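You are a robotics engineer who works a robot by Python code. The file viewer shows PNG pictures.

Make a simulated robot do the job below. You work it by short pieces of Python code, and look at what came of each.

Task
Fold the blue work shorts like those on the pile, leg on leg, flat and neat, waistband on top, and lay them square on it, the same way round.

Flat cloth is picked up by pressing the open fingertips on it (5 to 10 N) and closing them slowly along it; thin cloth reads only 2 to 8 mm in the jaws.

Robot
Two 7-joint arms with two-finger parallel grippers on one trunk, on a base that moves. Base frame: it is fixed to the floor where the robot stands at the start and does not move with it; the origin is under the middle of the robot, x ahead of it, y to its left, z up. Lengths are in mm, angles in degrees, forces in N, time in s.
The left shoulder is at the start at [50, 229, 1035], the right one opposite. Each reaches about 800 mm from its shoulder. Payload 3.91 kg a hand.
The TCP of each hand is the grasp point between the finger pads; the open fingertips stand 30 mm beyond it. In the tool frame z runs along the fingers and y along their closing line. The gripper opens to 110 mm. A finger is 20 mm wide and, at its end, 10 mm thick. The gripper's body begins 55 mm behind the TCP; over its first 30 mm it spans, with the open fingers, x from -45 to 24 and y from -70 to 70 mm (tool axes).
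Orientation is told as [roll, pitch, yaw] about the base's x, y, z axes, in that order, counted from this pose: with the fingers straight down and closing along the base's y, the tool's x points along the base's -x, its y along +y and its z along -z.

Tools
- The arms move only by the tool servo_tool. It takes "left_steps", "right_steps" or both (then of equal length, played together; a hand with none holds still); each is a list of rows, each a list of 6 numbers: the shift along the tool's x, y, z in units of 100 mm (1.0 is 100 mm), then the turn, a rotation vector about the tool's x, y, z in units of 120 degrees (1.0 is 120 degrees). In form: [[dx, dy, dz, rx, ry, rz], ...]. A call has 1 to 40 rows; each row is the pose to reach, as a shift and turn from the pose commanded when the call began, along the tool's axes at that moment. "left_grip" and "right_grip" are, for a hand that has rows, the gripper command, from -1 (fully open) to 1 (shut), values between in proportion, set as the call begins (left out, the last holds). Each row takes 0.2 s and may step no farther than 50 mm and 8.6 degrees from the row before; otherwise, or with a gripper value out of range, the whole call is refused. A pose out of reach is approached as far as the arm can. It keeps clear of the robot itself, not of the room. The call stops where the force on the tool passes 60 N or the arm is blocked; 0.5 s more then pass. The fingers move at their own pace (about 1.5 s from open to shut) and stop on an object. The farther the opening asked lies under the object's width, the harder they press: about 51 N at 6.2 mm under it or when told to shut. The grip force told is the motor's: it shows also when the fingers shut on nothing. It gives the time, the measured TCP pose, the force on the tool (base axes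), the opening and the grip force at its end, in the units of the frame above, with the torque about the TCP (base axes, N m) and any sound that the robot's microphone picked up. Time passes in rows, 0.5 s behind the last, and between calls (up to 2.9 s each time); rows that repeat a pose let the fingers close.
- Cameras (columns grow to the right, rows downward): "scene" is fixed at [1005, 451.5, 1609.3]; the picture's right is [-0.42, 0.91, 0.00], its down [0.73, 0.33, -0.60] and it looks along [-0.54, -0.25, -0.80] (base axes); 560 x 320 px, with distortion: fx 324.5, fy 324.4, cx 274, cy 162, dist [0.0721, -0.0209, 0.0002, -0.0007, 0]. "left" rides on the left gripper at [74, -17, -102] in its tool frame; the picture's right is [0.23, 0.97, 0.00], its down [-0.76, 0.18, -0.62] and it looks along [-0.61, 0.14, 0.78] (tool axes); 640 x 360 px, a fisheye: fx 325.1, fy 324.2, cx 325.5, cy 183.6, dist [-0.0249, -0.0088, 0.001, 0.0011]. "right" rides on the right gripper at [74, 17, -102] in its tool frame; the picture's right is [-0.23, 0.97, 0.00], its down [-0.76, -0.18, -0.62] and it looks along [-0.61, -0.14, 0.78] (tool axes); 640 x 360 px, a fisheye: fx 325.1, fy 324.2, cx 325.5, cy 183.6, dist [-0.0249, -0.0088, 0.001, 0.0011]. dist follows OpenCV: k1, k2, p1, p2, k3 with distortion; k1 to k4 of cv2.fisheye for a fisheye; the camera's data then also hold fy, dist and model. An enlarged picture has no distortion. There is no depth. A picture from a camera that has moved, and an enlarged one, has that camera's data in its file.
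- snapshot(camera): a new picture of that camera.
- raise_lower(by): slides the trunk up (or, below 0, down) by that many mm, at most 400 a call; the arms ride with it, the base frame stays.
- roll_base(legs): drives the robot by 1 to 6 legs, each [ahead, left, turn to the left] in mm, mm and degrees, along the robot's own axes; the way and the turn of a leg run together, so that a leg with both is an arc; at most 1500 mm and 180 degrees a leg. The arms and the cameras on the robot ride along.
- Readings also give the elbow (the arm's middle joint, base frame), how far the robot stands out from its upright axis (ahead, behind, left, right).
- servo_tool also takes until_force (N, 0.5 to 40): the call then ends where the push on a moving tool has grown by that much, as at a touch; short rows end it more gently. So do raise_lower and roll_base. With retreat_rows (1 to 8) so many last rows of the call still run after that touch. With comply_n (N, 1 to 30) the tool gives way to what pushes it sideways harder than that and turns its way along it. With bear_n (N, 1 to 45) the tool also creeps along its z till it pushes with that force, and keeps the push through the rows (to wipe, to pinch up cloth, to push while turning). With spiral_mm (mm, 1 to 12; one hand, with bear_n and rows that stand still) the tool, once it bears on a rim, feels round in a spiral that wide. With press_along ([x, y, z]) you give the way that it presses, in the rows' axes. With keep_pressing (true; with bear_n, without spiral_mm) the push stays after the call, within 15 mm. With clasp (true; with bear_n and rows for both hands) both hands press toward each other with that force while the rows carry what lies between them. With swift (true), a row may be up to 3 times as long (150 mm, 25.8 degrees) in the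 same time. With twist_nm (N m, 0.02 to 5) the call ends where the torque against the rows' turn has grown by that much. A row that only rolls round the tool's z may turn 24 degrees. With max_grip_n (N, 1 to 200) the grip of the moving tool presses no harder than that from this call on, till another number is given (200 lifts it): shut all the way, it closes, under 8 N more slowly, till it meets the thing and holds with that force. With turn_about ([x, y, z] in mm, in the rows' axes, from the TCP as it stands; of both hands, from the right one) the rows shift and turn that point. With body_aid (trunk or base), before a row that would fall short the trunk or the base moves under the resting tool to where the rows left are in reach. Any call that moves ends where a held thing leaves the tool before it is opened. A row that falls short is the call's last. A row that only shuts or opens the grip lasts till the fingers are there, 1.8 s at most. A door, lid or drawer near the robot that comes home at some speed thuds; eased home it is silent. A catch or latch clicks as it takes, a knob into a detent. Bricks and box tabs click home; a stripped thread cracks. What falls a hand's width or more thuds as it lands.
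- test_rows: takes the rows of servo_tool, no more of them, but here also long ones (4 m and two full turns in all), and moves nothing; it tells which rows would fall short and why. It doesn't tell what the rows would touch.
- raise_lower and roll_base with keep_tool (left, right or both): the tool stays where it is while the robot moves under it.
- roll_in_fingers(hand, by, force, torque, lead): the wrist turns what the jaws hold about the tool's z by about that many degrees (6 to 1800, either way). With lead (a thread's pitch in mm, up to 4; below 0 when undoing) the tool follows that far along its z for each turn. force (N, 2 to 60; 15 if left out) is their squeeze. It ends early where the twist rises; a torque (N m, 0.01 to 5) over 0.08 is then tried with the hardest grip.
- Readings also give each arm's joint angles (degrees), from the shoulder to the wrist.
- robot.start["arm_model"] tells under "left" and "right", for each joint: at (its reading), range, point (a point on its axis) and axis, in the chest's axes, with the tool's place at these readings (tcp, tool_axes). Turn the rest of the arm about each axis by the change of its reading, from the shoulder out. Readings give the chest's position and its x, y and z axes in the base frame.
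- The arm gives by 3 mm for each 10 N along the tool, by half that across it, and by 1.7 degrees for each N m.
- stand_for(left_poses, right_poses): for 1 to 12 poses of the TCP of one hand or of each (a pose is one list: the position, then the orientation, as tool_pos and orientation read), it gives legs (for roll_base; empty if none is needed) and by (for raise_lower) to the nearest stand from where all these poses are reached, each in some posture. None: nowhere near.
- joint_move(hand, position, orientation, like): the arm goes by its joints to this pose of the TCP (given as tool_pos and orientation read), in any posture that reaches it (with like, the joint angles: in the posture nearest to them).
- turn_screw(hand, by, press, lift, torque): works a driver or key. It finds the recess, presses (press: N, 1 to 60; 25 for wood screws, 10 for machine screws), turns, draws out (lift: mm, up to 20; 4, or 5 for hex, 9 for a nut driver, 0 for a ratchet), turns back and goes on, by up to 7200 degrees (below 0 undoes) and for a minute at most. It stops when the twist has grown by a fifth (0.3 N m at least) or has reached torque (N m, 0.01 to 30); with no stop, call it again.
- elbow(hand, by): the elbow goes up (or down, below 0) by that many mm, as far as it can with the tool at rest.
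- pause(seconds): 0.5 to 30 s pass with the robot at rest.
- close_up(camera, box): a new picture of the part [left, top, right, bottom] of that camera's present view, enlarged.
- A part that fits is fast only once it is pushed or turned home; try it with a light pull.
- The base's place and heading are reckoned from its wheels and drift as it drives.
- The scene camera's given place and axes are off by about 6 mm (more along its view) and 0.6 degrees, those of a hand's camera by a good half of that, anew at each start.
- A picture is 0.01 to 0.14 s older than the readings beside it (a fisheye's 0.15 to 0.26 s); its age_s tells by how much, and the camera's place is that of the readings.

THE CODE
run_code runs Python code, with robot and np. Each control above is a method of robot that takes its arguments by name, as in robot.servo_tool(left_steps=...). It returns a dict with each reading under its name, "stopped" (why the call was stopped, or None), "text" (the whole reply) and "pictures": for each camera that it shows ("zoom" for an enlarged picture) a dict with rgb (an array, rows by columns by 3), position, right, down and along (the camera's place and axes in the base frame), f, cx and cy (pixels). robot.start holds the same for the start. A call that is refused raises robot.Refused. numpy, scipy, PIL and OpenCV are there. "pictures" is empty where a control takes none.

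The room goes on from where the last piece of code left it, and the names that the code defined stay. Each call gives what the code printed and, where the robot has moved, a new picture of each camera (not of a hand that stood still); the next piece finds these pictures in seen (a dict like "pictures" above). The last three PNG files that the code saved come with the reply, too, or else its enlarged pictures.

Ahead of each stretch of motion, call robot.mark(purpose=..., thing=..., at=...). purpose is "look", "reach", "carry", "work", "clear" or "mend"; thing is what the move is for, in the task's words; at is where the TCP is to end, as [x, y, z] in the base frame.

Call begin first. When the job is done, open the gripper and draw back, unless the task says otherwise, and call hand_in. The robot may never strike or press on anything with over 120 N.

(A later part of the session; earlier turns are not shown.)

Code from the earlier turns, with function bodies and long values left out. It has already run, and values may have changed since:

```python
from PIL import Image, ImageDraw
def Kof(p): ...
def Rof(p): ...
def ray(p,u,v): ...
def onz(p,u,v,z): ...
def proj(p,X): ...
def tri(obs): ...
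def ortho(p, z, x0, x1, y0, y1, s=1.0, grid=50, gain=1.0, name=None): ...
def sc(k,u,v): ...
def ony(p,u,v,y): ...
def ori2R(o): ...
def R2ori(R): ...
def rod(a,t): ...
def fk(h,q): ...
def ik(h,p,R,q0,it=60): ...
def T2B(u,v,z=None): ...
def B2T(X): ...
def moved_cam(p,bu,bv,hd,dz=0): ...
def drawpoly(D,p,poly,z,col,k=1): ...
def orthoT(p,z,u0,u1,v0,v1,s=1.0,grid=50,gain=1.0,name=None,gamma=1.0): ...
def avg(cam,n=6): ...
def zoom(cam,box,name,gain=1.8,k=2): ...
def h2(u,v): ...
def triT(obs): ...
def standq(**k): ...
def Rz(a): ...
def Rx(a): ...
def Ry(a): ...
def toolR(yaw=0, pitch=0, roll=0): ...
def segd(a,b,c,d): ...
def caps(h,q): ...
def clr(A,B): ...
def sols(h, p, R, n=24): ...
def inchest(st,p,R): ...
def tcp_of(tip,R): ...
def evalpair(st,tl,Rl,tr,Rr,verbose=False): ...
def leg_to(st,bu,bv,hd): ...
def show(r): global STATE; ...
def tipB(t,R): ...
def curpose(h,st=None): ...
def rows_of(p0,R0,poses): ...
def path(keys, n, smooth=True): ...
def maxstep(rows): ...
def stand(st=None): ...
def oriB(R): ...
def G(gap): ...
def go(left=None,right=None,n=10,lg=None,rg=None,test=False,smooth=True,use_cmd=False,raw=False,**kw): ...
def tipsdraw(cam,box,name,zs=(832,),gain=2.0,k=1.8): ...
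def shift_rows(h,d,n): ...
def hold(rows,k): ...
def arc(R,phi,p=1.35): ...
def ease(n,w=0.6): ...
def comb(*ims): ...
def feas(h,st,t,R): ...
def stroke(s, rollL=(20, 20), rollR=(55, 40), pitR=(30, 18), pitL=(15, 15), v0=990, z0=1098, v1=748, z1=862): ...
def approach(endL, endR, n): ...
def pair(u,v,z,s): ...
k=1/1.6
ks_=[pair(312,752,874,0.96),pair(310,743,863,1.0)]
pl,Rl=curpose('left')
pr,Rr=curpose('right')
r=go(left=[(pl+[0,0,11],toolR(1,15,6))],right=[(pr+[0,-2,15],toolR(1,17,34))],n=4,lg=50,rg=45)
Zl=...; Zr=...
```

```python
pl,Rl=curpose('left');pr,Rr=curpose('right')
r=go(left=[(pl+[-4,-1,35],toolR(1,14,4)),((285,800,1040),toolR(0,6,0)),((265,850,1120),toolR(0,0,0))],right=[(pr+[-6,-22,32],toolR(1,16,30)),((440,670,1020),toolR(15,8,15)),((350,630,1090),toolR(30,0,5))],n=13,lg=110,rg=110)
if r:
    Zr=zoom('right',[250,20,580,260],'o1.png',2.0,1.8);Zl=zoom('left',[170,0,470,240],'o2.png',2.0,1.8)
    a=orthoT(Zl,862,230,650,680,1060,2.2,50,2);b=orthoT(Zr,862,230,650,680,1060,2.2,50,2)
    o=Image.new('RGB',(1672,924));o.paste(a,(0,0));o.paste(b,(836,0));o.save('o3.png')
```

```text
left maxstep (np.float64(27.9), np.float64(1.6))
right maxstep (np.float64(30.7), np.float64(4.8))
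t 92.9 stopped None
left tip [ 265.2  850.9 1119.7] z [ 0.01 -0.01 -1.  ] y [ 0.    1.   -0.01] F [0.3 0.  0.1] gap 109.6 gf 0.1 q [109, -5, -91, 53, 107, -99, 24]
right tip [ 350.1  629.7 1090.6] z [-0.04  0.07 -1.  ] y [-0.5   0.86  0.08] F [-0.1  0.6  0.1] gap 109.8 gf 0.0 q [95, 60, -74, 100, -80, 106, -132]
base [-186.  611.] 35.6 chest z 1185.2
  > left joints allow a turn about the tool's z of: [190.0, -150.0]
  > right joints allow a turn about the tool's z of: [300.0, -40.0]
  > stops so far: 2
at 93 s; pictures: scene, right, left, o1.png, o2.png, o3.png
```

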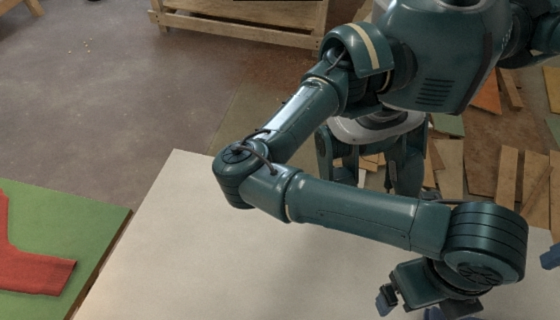

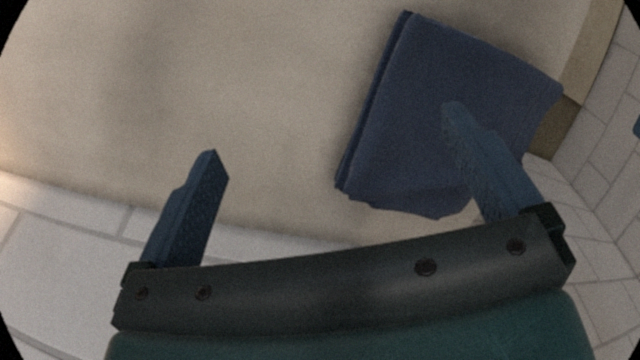

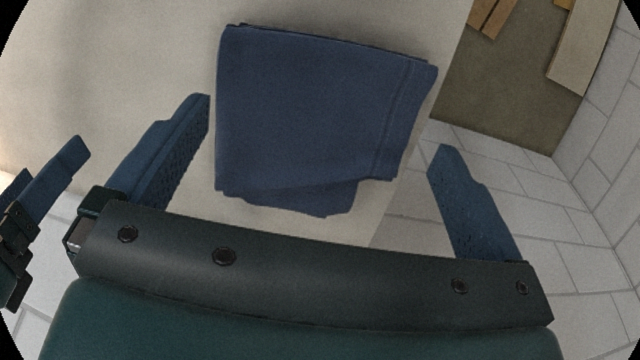

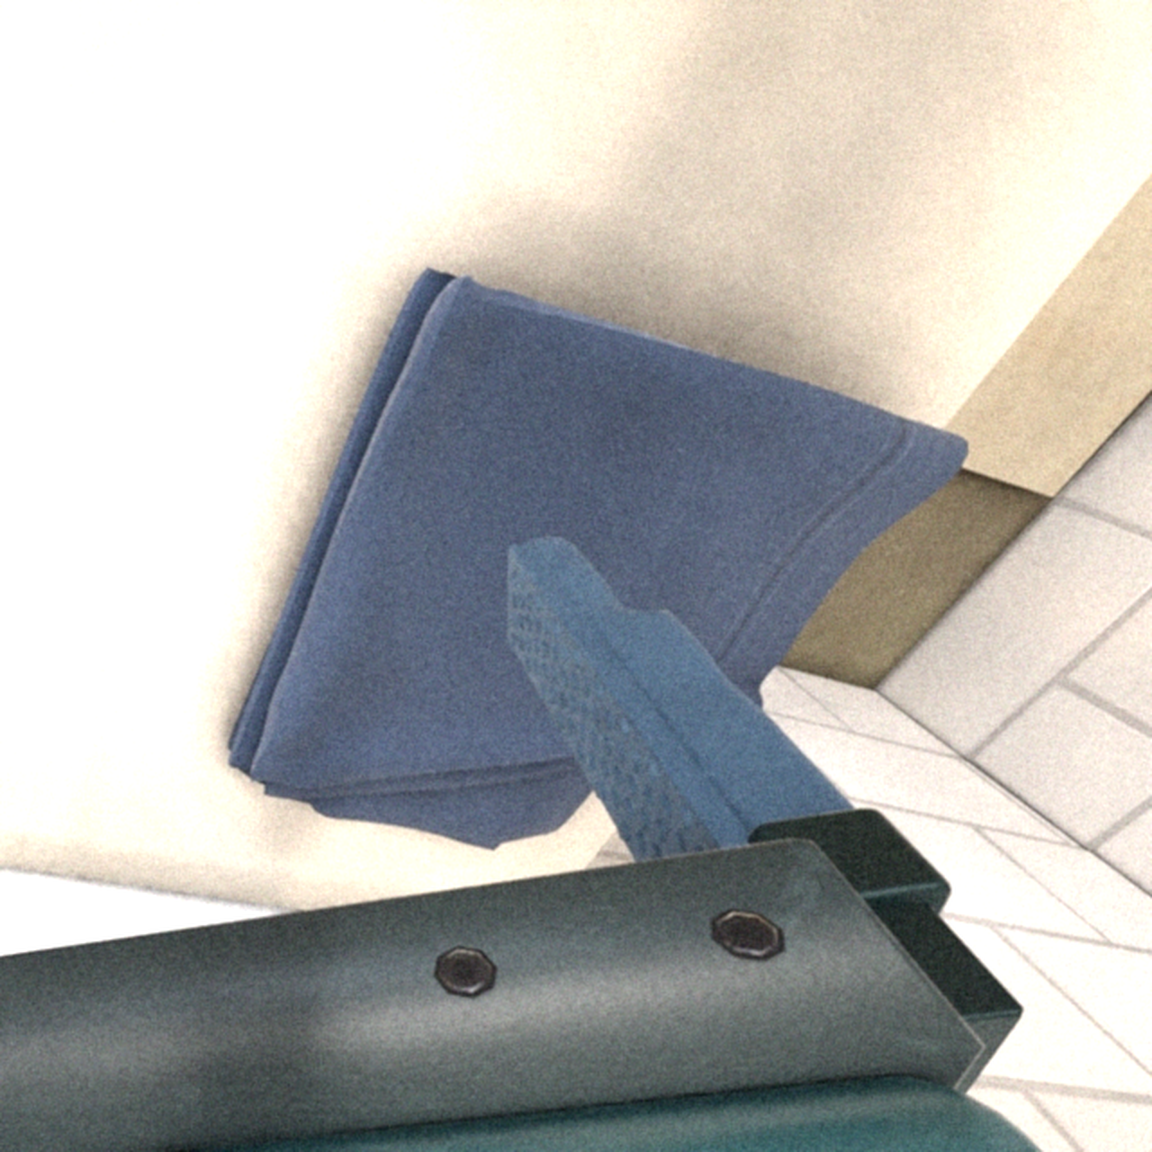

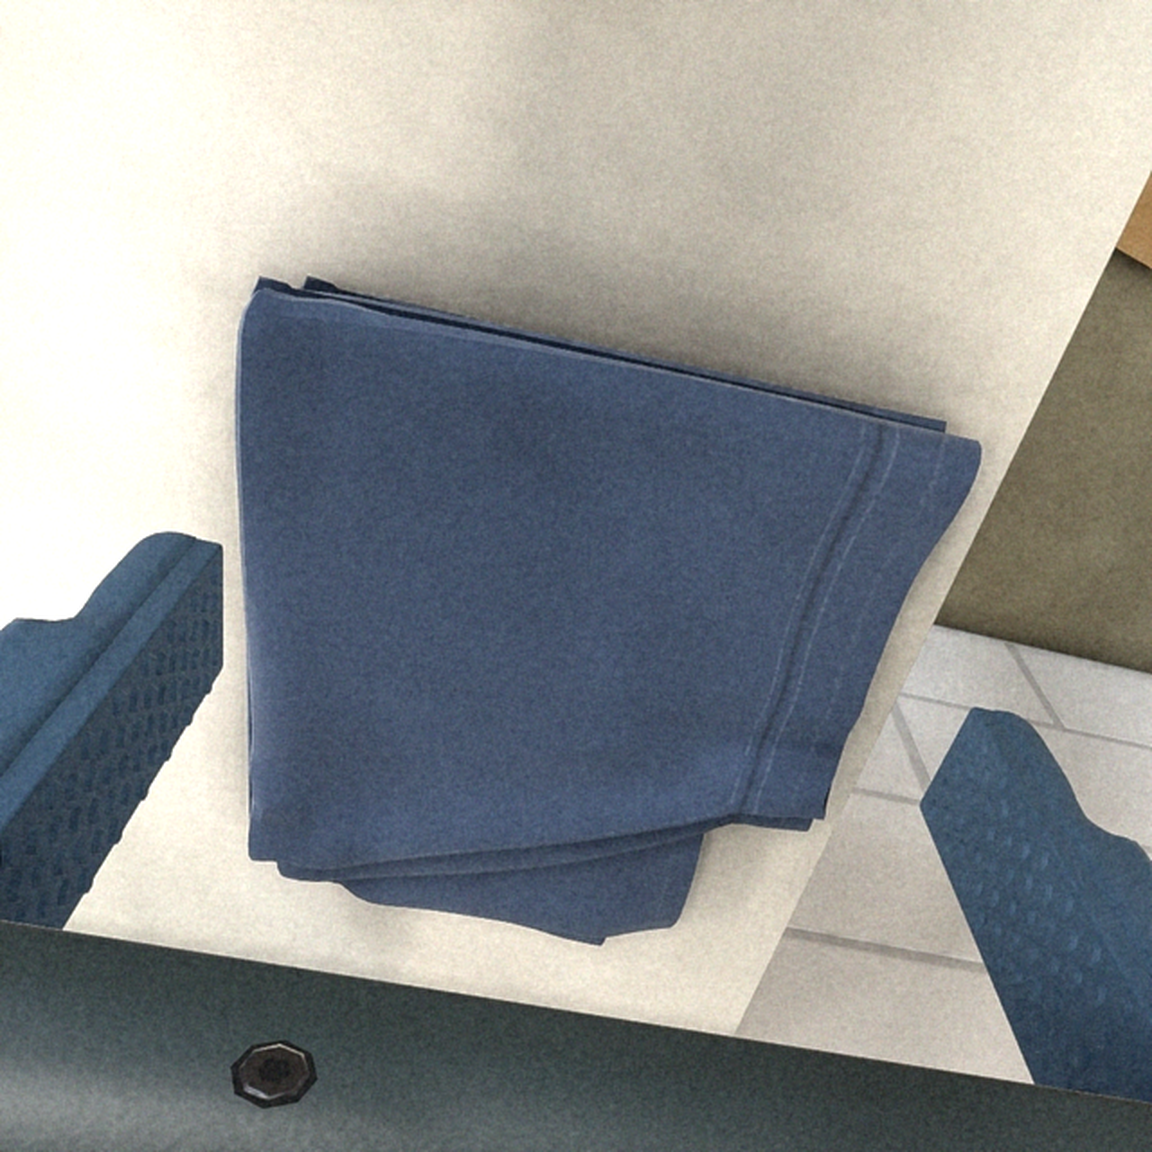

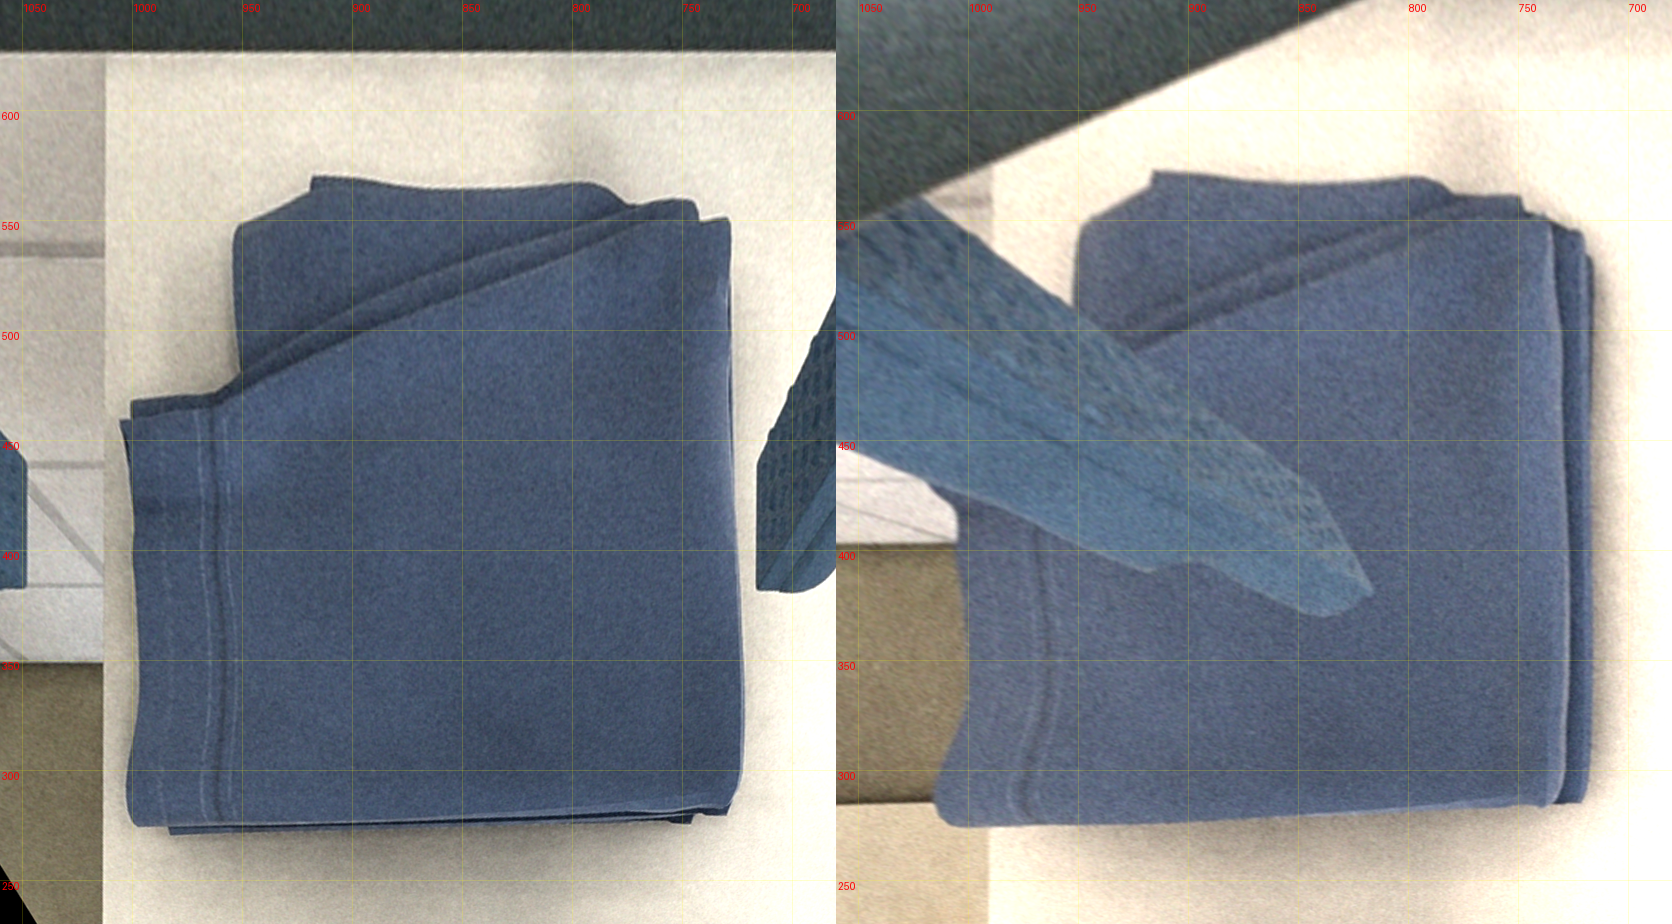

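```python
k=1/1.8
for nm,a,b in(('fold near',(262,291),(466,278)),('fold far',(251,858),(252,777)),('waist near',(980,448),(967,447)),('hem corner A',(603,944),(496,848)),('hem corner B',(675,925),(556,831)),('pile fold near',(260,277),(430,268))):
    print(nm,triT([(Zl,a[0]*k,a[1]*k),(Zr,b[0]*k,b[1]*k)]))
z1=zoom('left',[290,160,400,230],'o1.png',2.4,1.8)
z2=zoom('right',[390,170,500,235],'o2.png',2.6,1.8)
z3=zoom('left',[205,140,300,225],'o3.png',2.4,1.8)
```

```text
fold near (array([282.7, 734.1, 872.4]), [1.3, 1.3])
fold far (array([540.3, 732.8, 874.3]), [0.9, 0.9])
waist near (array([275.6, 995.2, 874.4]), [1.8, 1.8])
hem corner A (array([573.4, 920.4, 857.9]), [0.5, 0.5])
hem corner B (array([552.9, 956.3, 854.6]), [0.3, 0.3])
pile fold near (array([283.9, 726.9, 848.5]), [1.2, 1.2])
at 93 s; pictures: o1.png, o2.png, o3.png
```

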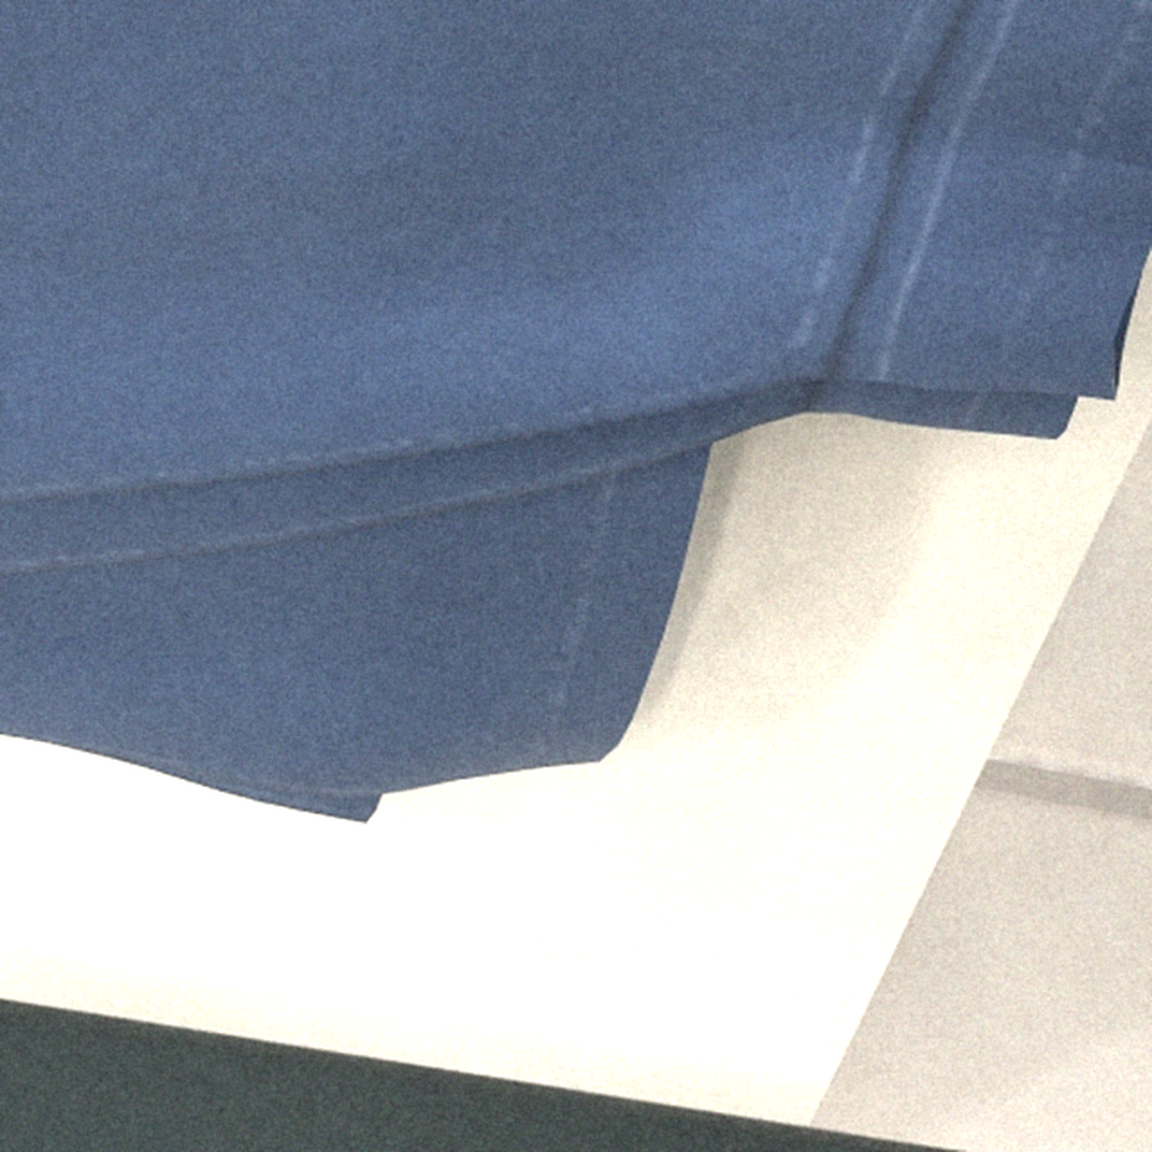

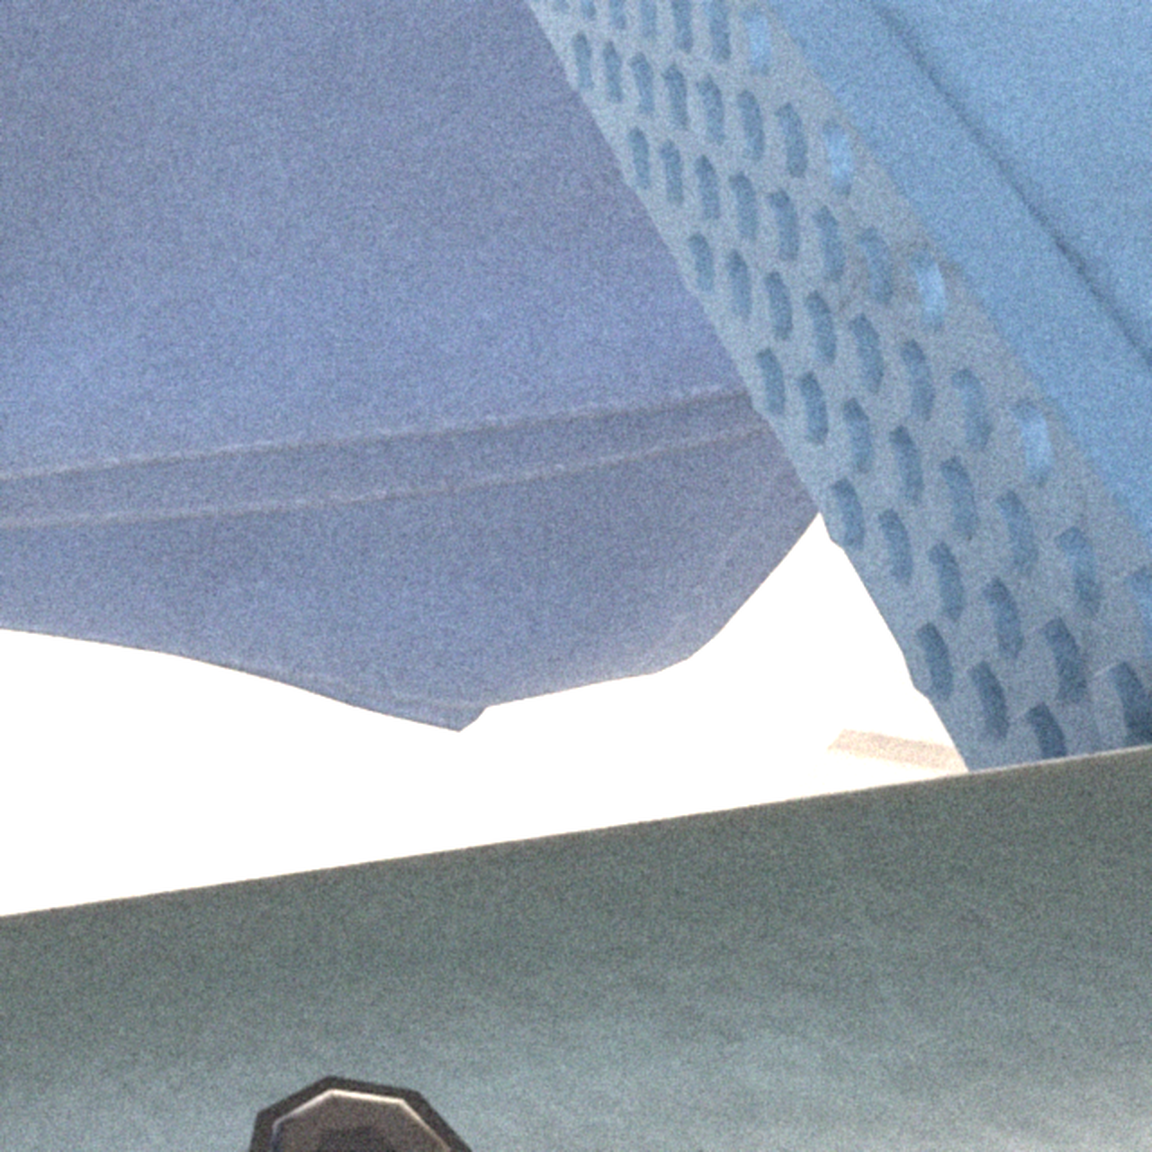

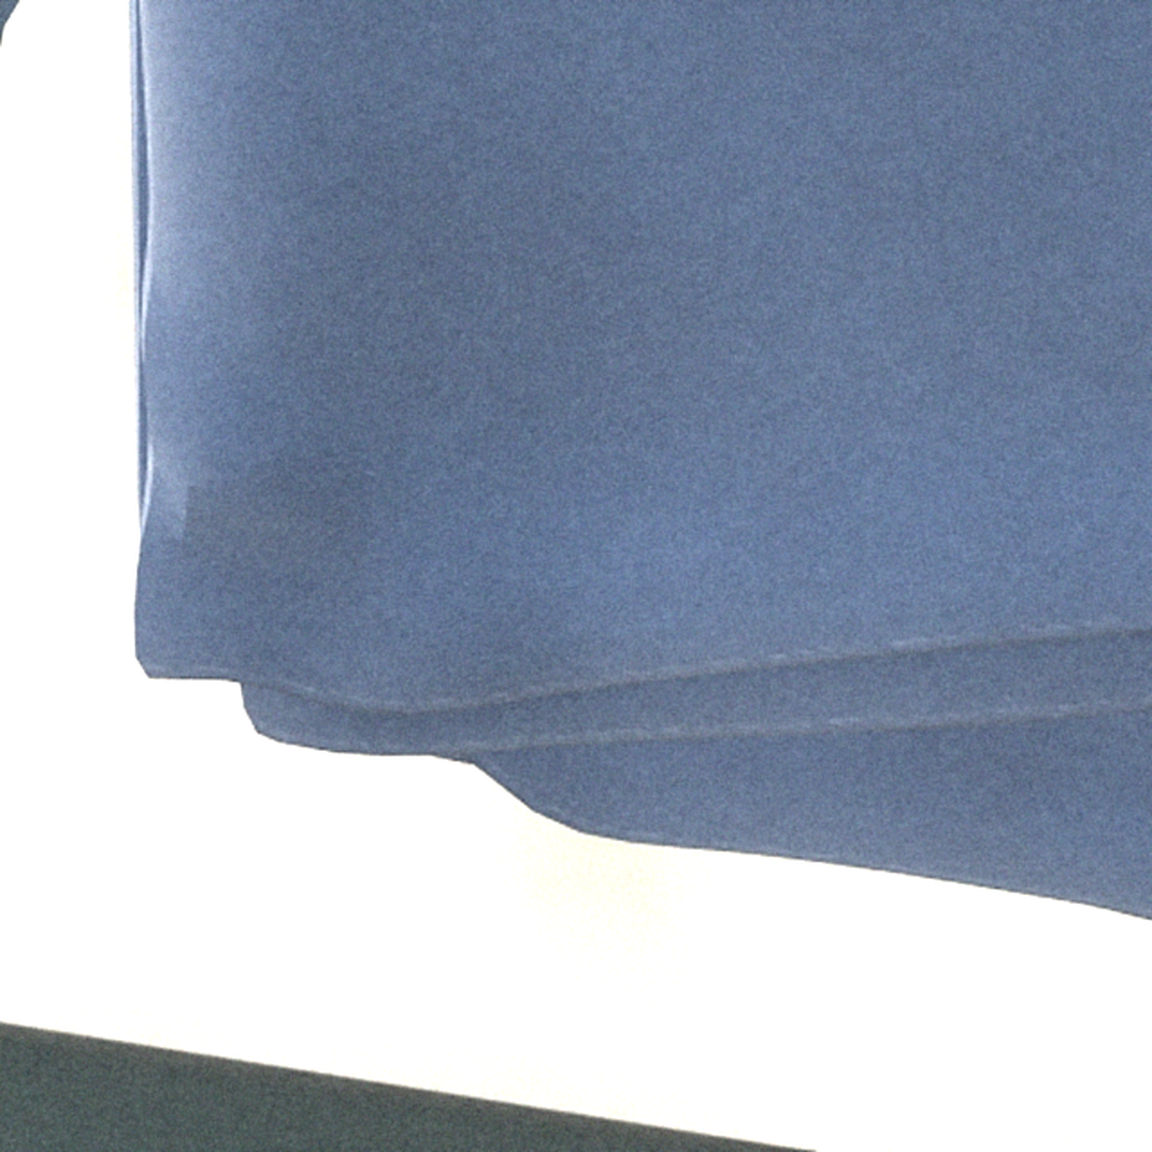

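Request:
hand_in()

```text
Handed in.
```

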